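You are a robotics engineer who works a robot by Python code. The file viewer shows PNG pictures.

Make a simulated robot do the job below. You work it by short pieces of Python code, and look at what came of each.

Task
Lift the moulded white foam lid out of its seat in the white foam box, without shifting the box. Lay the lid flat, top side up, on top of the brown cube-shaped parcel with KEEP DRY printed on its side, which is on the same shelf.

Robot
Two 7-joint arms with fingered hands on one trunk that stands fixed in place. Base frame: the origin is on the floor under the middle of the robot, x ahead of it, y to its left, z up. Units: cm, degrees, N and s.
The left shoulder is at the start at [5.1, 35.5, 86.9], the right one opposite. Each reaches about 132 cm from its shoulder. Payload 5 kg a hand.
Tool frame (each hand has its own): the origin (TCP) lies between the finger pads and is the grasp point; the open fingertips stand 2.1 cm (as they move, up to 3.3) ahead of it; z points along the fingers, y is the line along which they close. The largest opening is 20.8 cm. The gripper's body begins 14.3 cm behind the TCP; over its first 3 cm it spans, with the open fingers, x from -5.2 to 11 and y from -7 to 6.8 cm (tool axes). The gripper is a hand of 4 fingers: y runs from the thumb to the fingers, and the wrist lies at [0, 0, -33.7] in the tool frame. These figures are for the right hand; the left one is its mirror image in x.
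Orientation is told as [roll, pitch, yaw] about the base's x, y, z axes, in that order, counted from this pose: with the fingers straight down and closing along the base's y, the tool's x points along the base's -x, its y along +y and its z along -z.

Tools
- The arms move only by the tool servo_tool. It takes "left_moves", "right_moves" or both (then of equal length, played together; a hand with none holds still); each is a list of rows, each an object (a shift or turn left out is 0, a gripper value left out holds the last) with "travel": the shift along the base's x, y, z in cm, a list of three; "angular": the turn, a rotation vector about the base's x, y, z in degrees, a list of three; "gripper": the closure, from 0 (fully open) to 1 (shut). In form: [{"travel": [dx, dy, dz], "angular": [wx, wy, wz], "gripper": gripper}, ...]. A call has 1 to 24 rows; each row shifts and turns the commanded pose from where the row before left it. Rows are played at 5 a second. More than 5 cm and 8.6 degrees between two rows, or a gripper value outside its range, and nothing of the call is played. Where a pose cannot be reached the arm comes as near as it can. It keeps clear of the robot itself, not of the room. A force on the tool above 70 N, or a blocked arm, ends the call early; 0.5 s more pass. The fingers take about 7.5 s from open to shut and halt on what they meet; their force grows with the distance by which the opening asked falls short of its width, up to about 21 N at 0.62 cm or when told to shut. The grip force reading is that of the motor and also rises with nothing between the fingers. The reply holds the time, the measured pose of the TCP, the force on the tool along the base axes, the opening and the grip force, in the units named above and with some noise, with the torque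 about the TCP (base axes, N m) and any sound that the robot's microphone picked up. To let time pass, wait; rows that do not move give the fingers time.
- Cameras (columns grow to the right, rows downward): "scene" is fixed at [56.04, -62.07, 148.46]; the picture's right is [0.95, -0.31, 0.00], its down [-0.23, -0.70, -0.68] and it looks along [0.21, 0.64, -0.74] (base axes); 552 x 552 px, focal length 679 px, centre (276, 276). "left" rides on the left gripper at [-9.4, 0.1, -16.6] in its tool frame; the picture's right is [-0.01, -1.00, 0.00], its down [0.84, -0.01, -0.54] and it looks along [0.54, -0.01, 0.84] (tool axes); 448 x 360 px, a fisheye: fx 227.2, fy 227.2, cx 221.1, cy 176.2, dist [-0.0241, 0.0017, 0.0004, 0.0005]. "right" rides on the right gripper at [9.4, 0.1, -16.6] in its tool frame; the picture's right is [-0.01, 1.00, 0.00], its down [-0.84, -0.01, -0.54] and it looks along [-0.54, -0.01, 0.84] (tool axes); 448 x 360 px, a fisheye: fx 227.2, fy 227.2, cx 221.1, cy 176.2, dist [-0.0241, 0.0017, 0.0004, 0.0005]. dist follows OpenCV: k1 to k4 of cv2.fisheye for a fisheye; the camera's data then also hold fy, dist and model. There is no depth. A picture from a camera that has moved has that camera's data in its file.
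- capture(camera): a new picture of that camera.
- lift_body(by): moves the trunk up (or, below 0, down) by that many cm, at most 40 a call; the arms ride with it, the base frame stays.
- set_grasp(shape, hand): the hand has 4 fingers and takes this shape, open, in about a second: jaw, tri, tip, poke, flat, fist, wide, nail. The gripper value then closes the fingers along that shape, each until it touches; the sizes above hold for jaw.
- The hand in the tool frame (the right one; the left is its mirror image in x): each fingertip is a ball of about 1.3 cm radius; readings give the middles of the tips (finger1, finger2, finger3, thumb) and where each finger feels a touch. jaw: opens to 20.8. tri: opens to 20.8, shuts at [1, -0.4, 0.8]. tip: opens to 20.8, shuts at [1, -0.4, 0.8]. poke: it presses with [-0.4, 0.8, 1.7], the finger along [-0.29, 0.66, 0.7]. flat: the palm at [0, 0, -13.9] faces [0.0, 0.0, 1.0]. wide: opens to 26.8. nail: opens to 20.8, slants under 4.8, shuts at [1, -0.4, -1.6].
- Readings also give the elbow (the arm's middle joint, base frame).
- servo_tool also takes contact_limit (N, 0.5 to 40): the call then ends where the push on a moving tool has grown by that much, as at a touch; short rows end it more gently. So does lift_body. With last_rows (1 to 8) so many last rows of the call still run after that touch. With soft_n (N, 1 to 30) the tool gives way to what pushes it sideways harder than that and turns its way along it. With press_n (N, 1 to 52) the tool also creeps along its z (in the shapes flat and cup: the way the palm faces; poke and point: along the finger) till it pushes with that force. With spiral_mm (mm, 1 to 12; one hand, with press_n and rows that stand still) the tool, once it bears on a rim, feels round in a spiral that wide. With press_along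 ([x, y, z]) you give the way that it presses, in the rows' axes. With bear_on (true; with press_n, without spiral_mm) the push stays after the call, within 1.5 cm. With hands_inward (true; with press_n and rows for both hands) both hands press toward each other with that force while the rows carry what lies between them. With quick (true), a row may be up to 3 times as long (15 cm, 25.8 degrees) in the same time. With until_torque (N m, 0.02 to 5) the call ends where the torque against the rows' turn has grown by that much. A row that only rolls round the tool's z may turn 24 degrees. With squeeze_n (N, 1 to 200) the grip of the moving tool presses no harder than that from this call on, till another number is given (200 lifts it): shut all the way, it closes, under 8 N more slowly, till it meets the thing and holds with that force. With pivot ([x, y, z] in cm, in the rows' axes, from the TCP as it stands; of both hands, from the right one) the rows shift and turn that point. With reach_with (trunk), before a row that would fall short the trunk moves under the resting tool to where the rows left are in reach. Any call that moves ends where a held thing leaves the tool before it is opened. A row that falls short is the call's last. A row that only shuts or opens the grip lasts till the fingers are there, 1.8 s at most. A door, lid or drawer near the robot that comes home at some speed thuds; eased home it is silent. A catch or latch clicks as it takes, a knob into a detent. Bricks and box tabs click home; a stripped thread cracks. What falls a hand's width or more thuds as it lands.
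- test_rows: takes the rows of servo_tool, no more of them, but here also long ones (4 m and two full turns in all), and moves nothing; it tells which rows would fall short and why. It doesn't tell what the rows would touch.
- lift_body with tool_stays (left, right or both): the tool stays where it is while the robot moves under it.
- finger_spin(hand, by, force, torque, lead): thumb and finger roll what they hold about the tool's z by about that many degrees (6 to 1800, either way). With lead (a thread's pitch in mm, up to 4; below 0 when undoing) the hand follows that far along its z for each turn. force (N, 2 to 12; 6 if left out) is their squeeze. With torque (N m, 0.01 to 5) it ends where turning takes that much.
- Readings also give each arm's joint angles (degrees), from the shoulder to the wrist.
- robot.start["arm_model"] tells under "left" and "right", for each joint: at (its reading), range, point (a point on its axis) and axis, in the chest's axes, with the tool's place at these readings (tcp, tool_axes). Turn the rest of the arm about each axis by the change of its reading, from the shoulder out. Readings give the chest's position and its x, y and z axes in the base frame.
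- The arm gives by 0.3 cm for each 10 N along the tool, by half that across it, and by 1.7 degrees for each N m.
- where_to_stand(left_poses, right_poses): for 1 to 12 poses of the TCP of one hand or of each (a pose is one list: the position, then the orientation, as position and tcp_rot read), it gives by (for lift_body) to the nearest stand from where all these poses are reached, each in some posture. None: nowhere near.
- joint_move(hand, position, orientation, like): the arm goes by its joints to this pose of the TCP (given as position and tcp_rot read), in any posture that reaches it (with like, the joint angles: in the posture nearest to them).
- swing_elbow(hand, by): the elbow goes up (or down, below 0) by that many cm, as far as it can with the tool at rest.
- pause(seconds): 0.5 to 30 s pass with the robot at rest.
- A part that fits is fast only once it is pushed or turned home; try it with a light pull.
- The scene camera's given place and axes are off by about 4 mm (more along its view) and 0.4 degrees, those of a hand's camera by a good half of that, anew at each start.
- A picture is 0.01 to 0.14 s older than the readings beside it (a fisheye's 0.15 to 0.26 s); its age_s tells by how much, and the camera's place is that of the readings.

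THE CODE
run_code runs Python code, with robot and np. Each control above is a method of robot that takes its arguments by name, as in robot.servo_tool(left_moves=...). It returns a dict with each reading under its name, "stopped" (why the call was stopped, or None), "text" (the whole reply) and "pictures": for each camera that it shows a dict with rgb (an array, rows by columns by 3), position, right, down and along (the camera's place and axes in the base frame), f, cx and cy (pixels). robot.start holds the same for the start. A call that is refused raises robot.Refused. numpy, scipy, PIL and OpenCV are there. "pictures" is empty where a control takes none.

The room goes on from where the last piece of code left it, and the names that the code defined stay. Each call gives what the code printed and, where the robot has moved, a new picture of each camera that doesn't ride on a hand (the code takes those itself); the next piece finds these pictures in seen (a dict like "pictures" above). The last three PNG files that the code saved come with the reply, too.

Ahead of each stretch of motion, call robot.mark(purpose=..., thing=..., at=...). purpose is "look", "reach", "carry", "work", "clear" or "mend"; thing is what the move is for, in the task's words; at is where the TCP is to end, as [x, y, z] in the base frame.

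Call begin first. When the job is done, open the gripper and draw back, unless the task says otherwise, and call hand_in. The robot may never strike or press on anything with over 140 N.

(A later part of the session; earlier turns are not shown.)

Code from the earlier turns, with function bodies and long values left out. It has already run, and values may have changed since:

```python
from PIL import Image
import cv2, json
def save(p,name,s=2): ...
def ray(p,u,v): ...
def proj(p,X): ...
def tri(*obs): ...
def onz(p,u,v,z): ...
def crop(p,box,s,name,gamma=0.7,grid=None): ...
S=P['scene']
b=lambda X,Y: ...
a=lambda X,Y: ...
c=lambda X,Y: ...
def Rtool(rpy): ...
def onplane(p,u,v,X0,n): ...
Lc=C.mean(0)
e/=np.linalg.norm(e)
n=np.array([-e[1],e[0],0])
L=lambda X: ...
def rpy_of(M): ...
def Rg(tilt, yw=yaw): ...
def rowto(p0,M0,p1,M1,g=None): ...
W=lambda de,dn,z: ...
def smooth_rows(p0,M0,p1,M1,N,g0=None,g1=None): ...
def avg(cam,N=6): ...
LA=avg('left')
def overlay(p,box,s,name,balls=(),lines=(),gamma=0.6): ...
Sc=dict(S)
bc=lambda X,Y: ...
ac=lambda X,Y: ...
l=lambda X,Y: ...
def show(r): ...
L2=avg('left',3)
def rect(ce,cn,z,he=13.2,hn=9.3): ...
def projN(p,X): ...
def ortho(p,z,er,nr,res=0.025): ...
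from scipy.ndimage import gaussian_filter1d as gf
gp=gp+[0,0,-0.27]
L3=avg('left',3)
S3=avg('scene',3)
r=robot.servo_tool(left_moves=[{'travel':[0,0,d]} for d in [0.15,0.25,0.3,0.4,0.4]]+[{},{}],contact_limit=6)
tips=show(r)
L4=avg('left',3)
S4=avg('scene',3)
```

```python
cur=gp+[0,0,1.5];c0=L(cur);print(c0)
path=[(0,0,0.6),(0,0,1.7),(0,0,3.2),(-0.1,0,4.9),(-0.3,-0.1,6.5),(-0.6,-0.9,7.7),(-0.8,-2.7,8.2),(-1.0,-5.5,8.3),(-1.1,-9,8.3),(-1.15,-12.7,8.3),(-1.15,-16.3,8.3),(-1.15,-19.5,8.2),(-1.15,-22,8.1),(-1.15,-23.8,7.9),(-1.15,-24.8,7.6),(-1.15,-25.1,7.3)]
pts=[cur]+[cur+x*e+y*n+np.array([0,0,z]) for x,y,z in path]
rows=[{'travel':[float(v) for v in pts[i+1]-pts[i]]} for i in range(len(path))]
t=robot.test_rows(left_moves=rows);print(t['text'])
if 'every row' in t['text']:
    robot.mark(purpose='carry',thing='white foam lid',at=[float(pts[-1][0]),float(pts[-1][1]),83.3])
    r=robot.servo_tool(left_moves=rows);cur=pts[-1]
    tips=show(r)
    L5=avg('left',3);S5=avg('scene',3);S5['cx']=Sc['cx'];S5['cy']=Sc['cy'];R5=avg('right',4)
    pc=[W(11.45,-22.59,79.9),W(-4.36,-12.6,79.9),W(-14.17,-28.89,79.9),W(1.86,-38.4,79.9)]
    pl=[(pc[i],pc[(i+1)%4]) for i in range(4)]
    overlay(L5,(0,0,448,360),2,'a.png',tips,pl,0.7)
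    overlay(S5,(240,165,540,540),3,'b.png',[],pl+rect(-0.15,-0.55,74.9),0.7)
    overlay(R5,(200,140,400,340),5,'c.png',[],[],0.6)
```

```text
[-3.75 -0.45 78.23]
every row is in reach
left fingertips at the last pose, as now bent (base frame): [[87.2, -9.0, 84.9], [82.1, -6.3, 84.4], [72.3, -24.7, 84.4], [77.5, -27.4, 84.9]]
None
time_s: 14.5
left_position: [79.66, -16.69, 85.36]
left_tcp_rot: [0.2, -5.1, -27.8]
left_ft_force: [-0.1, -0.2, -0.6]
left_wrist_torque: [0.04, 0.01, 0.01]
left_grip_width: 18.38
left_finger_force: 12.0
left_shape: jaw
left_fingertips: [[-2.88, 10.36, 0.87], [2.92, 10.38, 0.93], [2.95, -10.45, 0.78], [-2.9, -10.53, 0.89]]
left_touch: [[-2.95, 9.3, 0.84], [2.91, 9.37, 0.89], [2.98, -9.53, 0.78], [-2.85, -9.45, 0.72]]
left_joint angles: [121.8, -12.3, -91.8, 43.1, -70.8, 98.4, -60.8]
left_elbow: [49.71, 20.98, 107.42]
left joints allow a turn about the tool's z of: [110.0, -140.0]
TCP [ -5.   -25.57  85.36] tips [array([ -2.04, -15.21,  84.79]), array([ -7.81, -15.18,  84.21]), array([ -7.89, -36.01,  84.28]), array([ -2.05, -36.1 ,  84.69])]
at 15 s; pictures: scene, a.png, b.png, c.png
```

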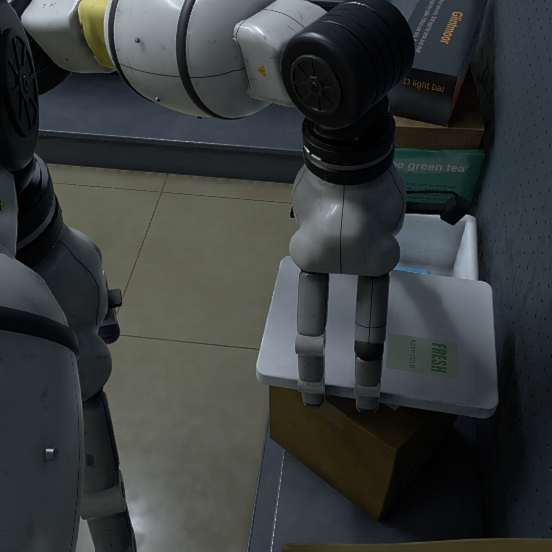

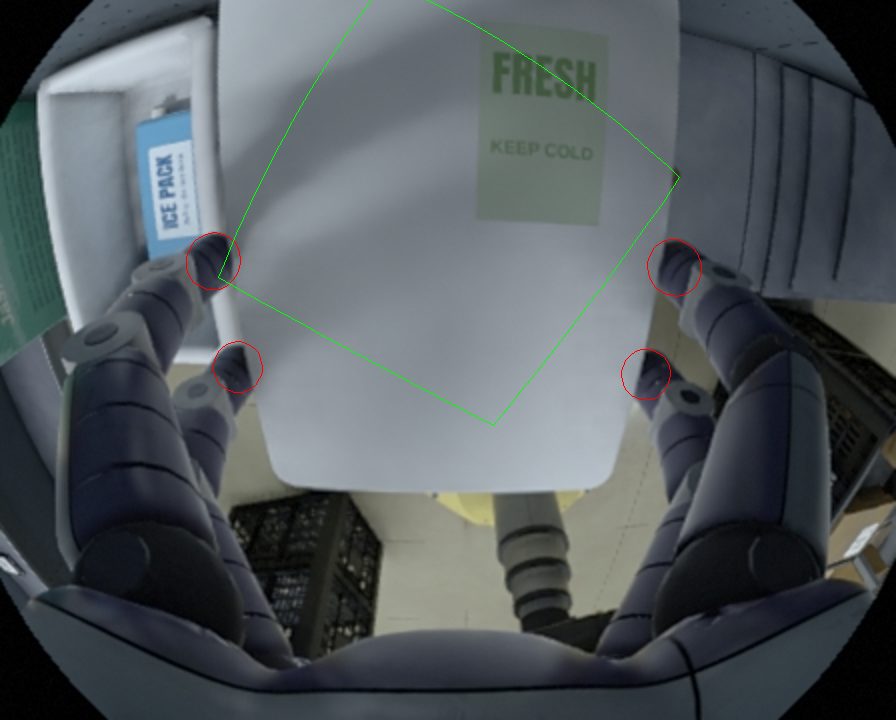

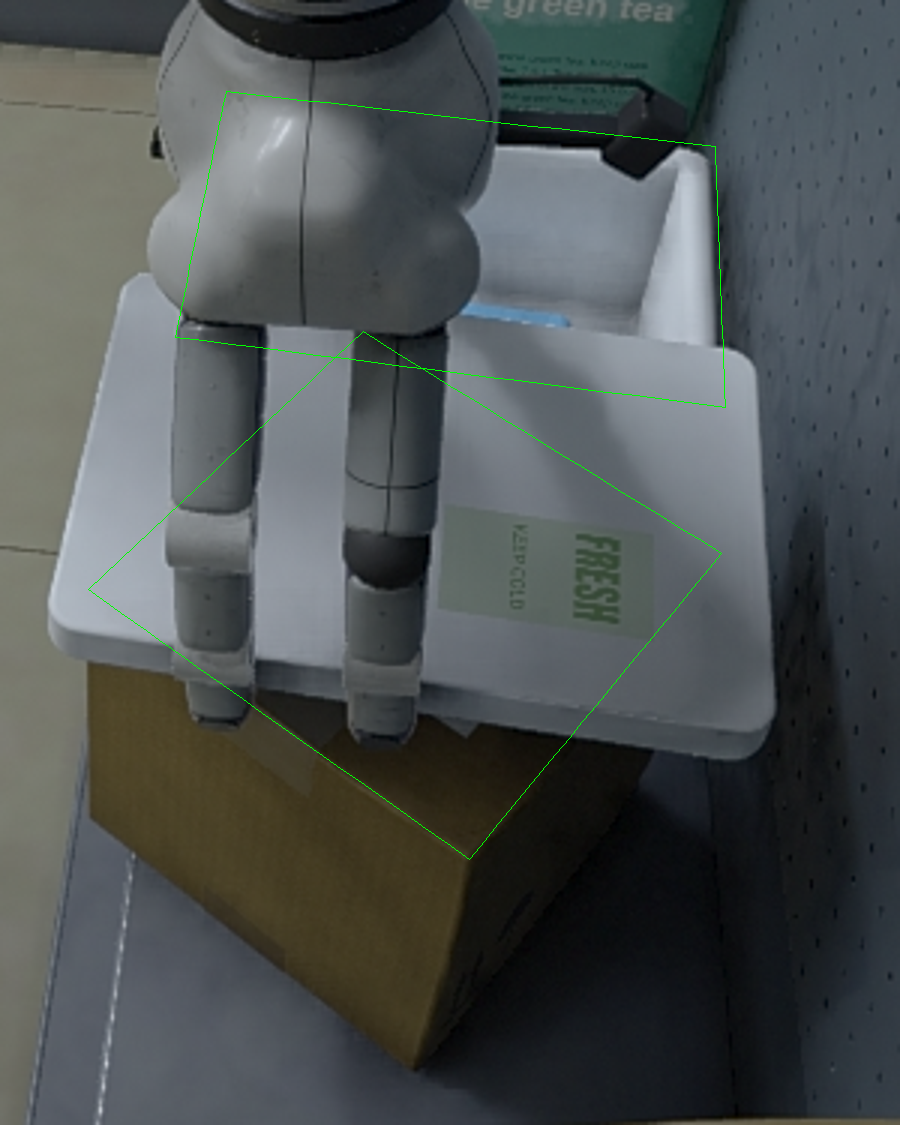

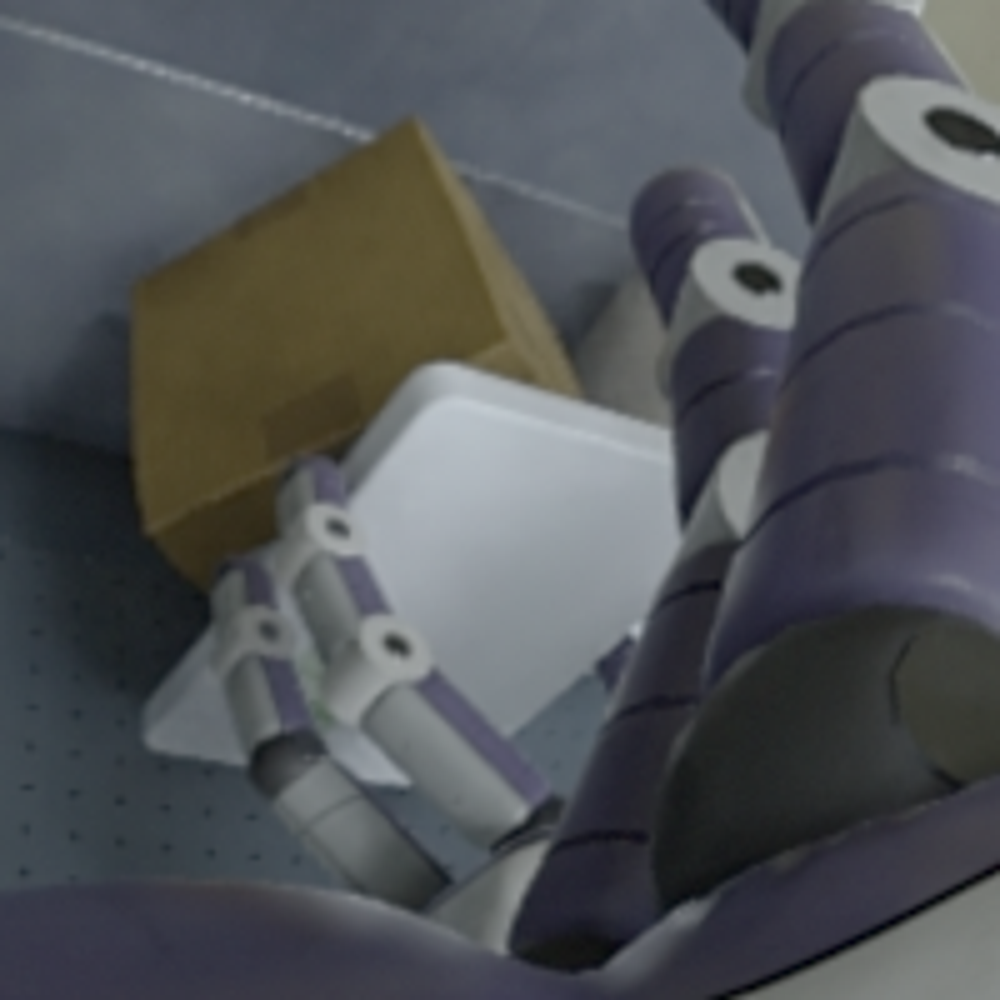

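```python
robot.mark(purpose='carry',thing='white foam lid',at=[float(cur[0]),float(cur[1]),83.0])
r=robot.servo_tool(left_moves=[{'travel':[0,0,-d]} for d in [0.4,0.4,0.3,0.3]+[0.2]*10],contact_limit=2.0)
tips=show(r)
L6=avg('left',3);S6=avg('scene',3);S6['cx']=Sc['cx'];S6['cy']=Sc['cy'];R6=avg('right',4)
overlay(L6,(0,0,448,360),2,'a.png',tips,pl,0.7)
overlay(S6,(240,165,540,540),3,'b.png',[],pl,0.7)
overlay(R6,(200,140,400,340),5,'c.png',[],[],0.6)
```

```text
stopped in row 12 (left hand): the force on the tool changed by as much as was asked; the commanded pose now lies on the row's line, as far along as the tool got
time_s: 17.3
left_position: [79.85, -16.67, 83.03]
left_tcp_rot: [0.2, -5.2, -27.9]
left_ft_force: [0.0, 0.1, 0.3]
left_wrist_torque: [0.01, -0.08, 0.01]
left_grip_width: 18.35
left_finger_force: 12.2
left_shape: jaw
left_fingertips: [[-2.88, 10.36, 0.87], [2.92, 10.38, 0.93], [2.95, -10.45, 0.78], [-2.9, -10.53, 0.89]]
left_touch: [[-2.96, 9.46, 0.89], [2.94, 9.32, 0.87], [3.0, -9.58, 0.77], [-2.93, -9.38, 0.55]]
left_joint angles: [120.4, -10.8, -92.3, 46.8, -71.5, 96.4, -59.2]
left_elbow: [50.46, 22.56, 106.45]
left joints allow a turn about the tool's z of: [110.0, -210.0]
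stopped in row 12 (left hand): the force on the tool changed by as much as was asked; the commanded pose now lies on the row's line, as far along as the tool got
TCP [ -4.84 -25.46  83.03] tips [array([ -1.86, -15.11,  82.46]), array([ -7.63, -15.07,  81.88]), array([ -7.74, -35.9 ,  81.95]), array([ -1.91, -36.  ,  82.37])]
at 17 s; pictures: scene, a.png, b.png, c.png
```

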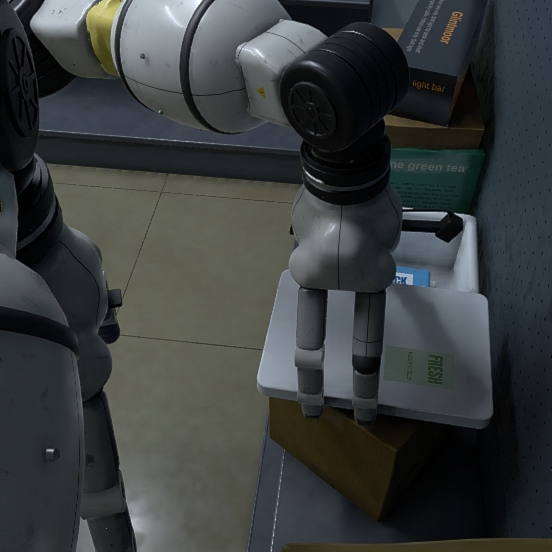

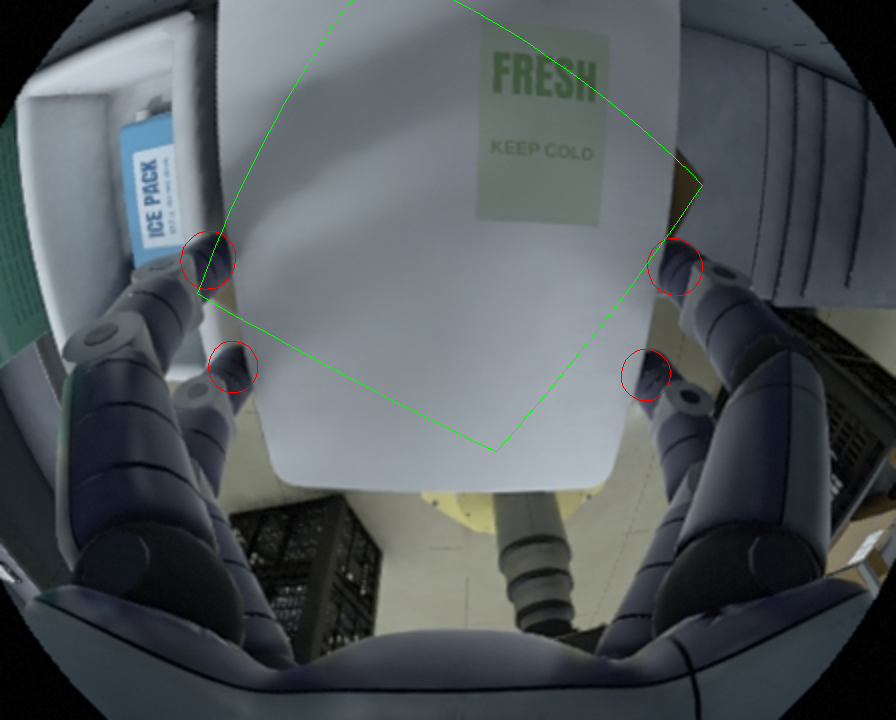

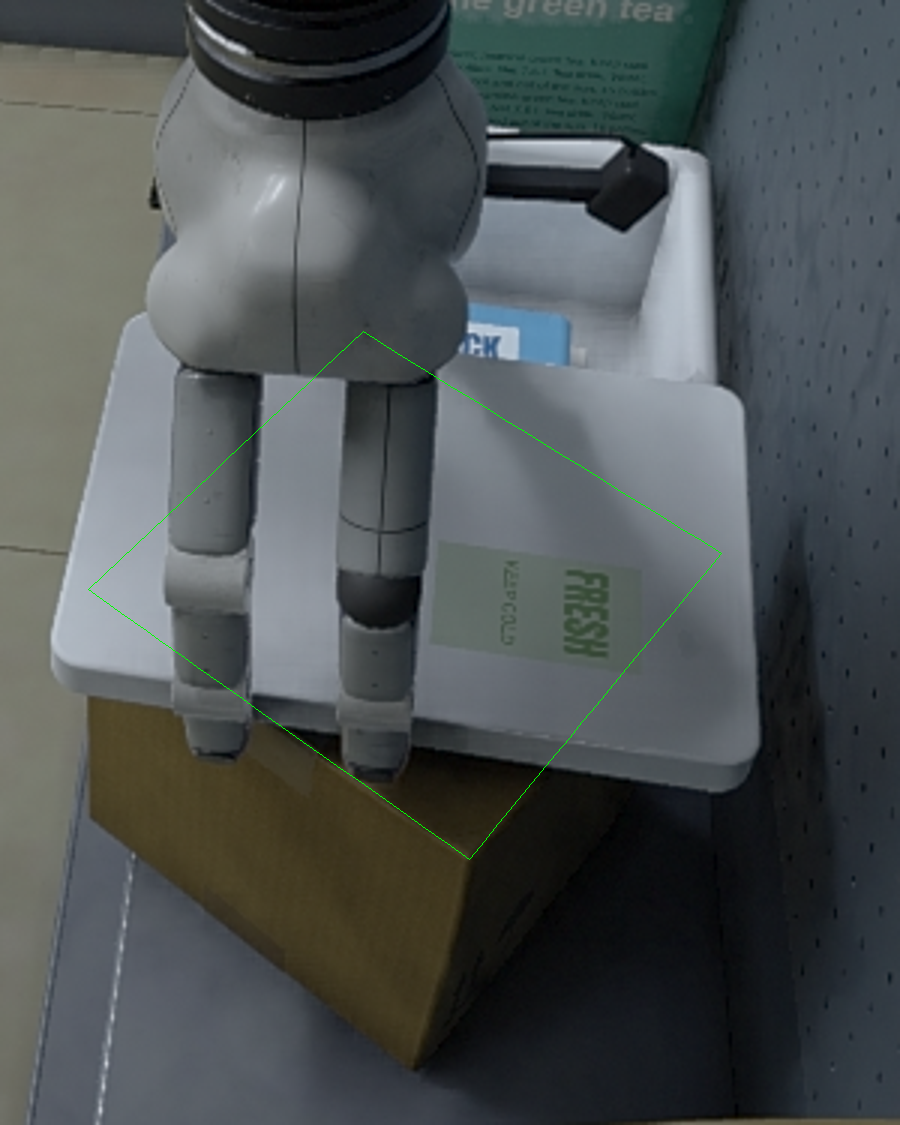

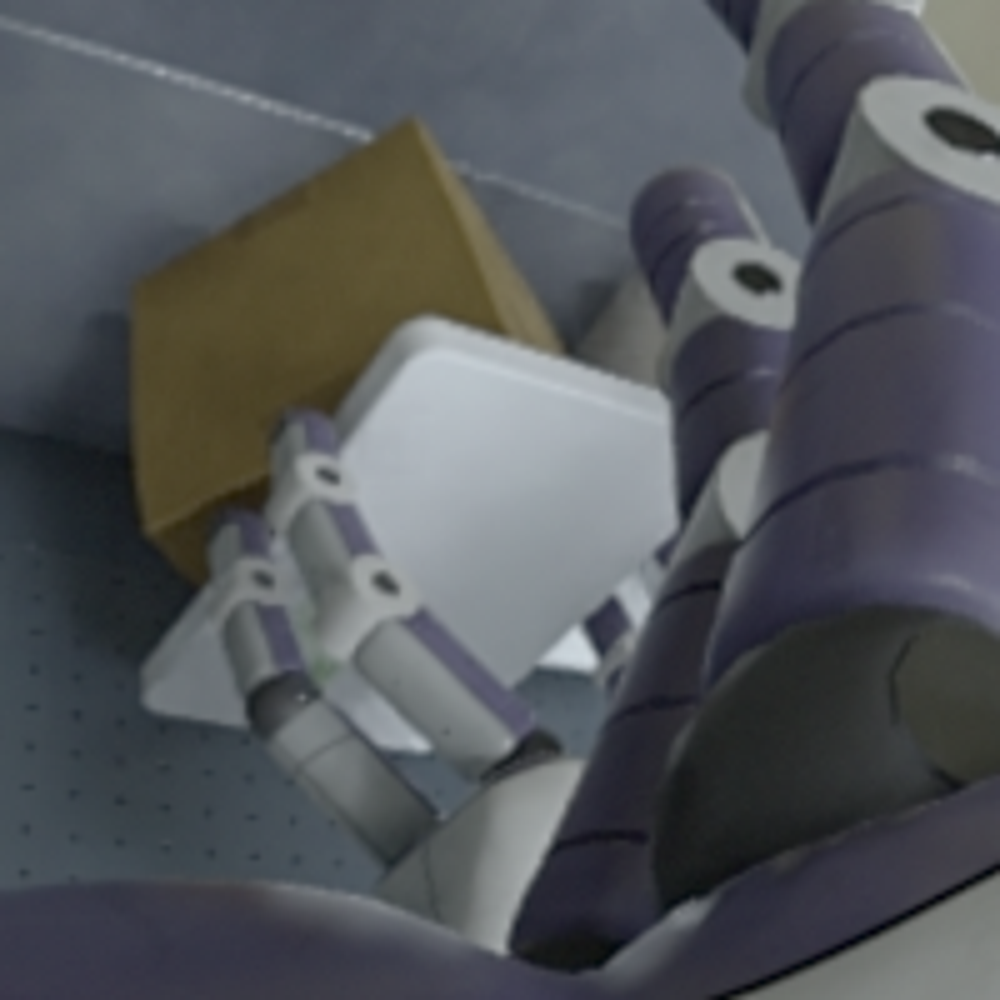

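```python
cur=np.array(r['left_position'])
path=[(0,0,0.6),(0,0,1.8),(0,0,3.3),(-0.6,0.4,4.6),(-2.0,1.8,5.7),(-4.2,4.3,6.6),(-6.9,7.5,7.4),(-9.6,10.8,8.1),(-12.2,14,8.7),(-14.3,16.7,9.2),(-15.6,18.4,9.5),(-16,19,9.6)]
pts=[cur]+[cur+np.array(q) for q in path]
rows=[{'gripper':0.0},{}]+[{'travel':[float(v) for v in pts[i+1]-pts[i]]} for i in range(len(path))]
t=robot.test_rows(left_moves=rows);print(t['text'])
if 'every row' in t['text']:
    robot.mark(purpose='clear',thing='white foam lid',at=[float(x) for x in pts[-1]])
    r=robot.servo_tool(left_moves=rows[:2]);print(r['left_grip_width'],r.get('left_touch'),r['stopped'])
    if r['left_grip_width']>20.3:
        r=robot.servo_tool(left_moves=rows[2:])
    tips=show(r)
    S7=avg('scene',3);S7['cx']=Sc['cx'];S7['cy']=Sc['cy'];R7=avg('right',4)
    overlay(S7,(240,165,540,540),3,'b.png',[],pl+rect(-0.15,-0.55,74.9)+rect(-1.3,-25.55,83.3),0.7)
    overlay(R7,(200,140,400,340),4,'c.png',[],rect(-1.3,-25.55,83.3),0.6)
    Image.fromarray(np.hstack([S['rgb'],S7['rgb'].astype(np.uint8),np.clip(np.abs(S7['rgb']-S['rgb'])*4,0,255).astype(np.uint8)])).save('a.png')
```

```text
every row is in reach
left fingertips at the last pose, as now bent (base frame): [[71.2, 10.1, 92.0], [66.1, 12.7, 91.5], [56.3, -5.7, 91.5], [61.5, -8.4, 91.9]]
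20.7 None None
None
time_s: 21.6
left_position: [63.71, 2.22, 92.59]
left_tcp_rot: [0.1, -5.5, -27.9]
left_ft_force: [-0.2, 0.1, 0.1]
left_wrist_torque: [-0.01, 0.07, -0.04]
left_grip_width: 20.7
left_finger_force: 0.1
left_shape: jaw
left_fingertips: [[-2.86, 11.71, 0.92], [2.92, 11.67, 0.91], [2.95, -11.71, 0.75], [-2.9, -11.76, 0.78]]
left_joint angles: [128.5, 17.1, -85.2, 88.7, -63.6, 100.1, -42.1]
left_elbow: [47.52, 46.84, 113.44]
left joints allow a turn about the tool's z of: [130.0, -250.0]
TCP [-27.91 -16.24  92.59] tips [array([-24.94,  -4.54,  91.97]), array([-30.69,  -4.56,  91.42]), array([-30.82, -27.94,  91.54]), array([-24.99, -28.01,  92.07])]
at 22 s; pictures: scene, b.png, c.png, a.png
```

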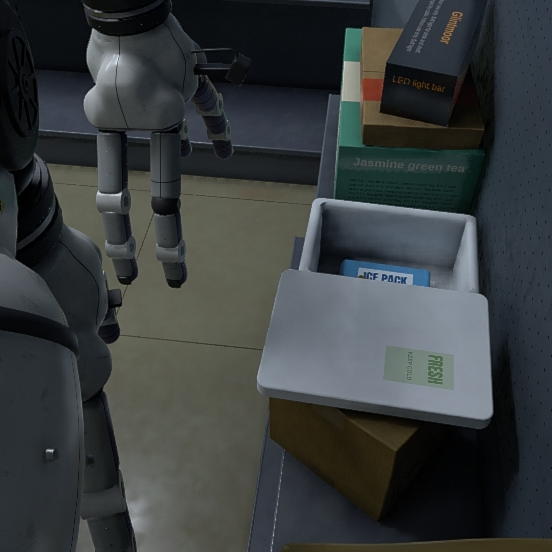

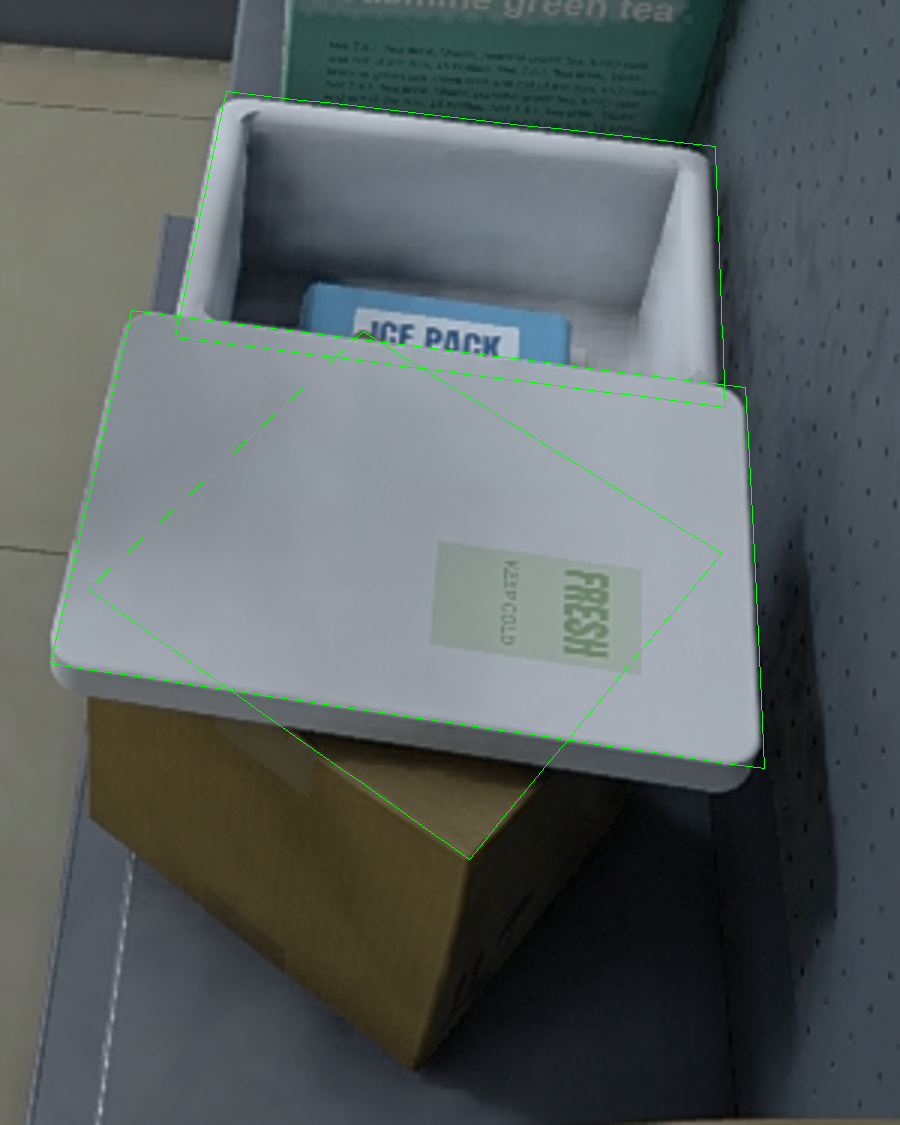

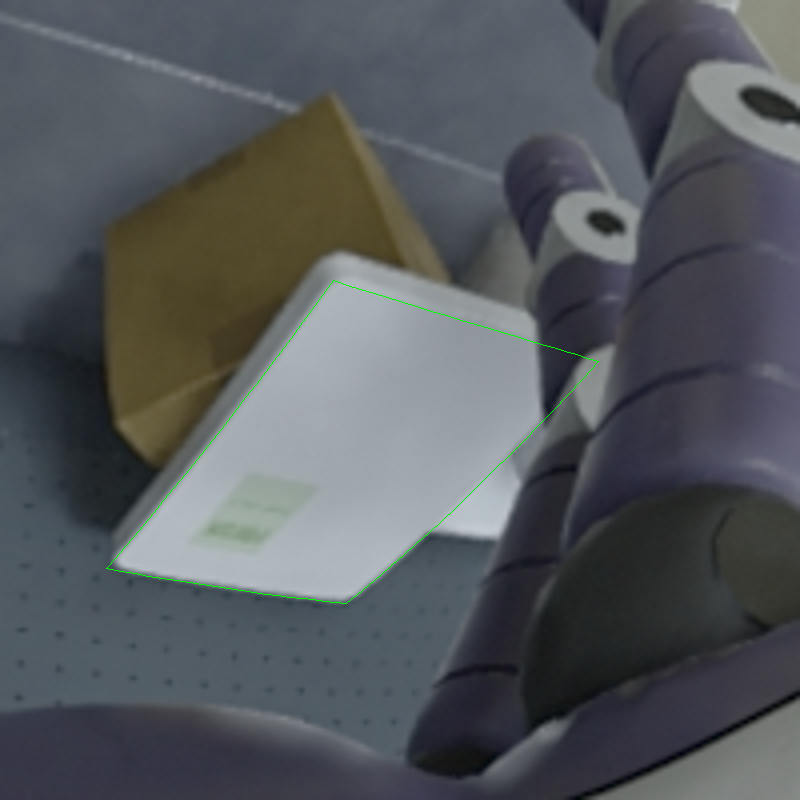

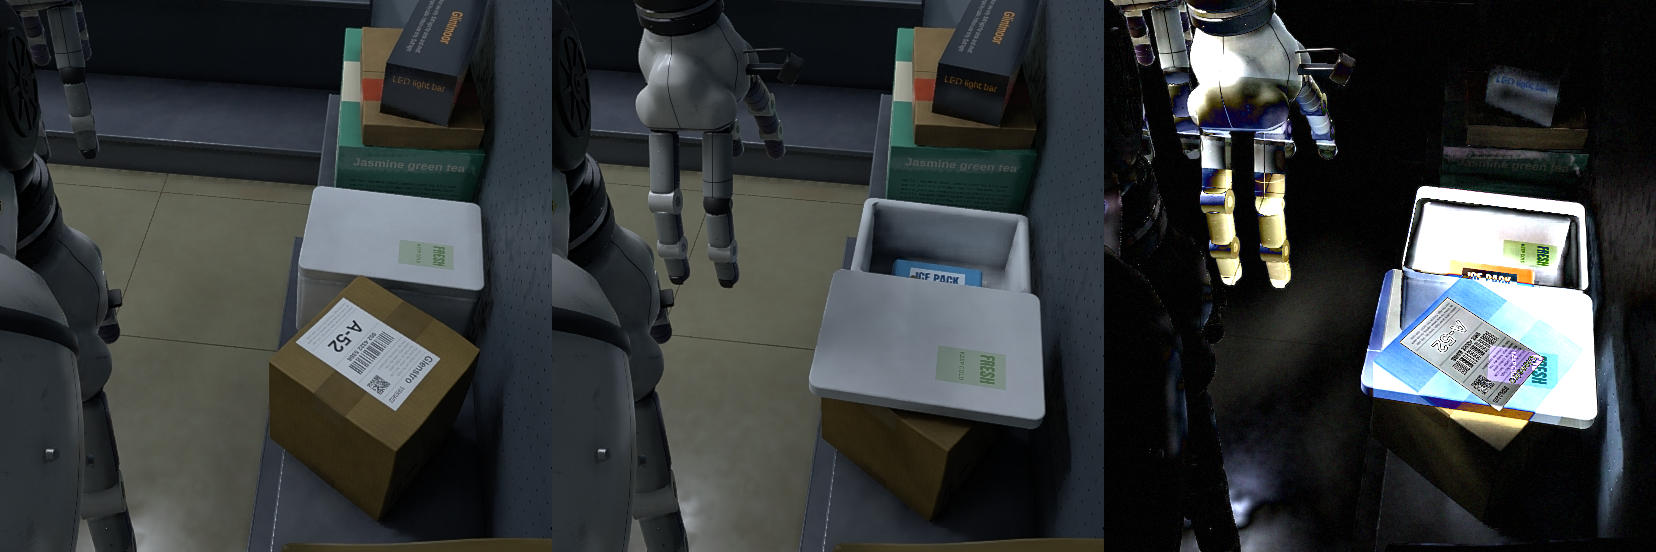

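Request:
hand_in()

```text
Handed in.
```

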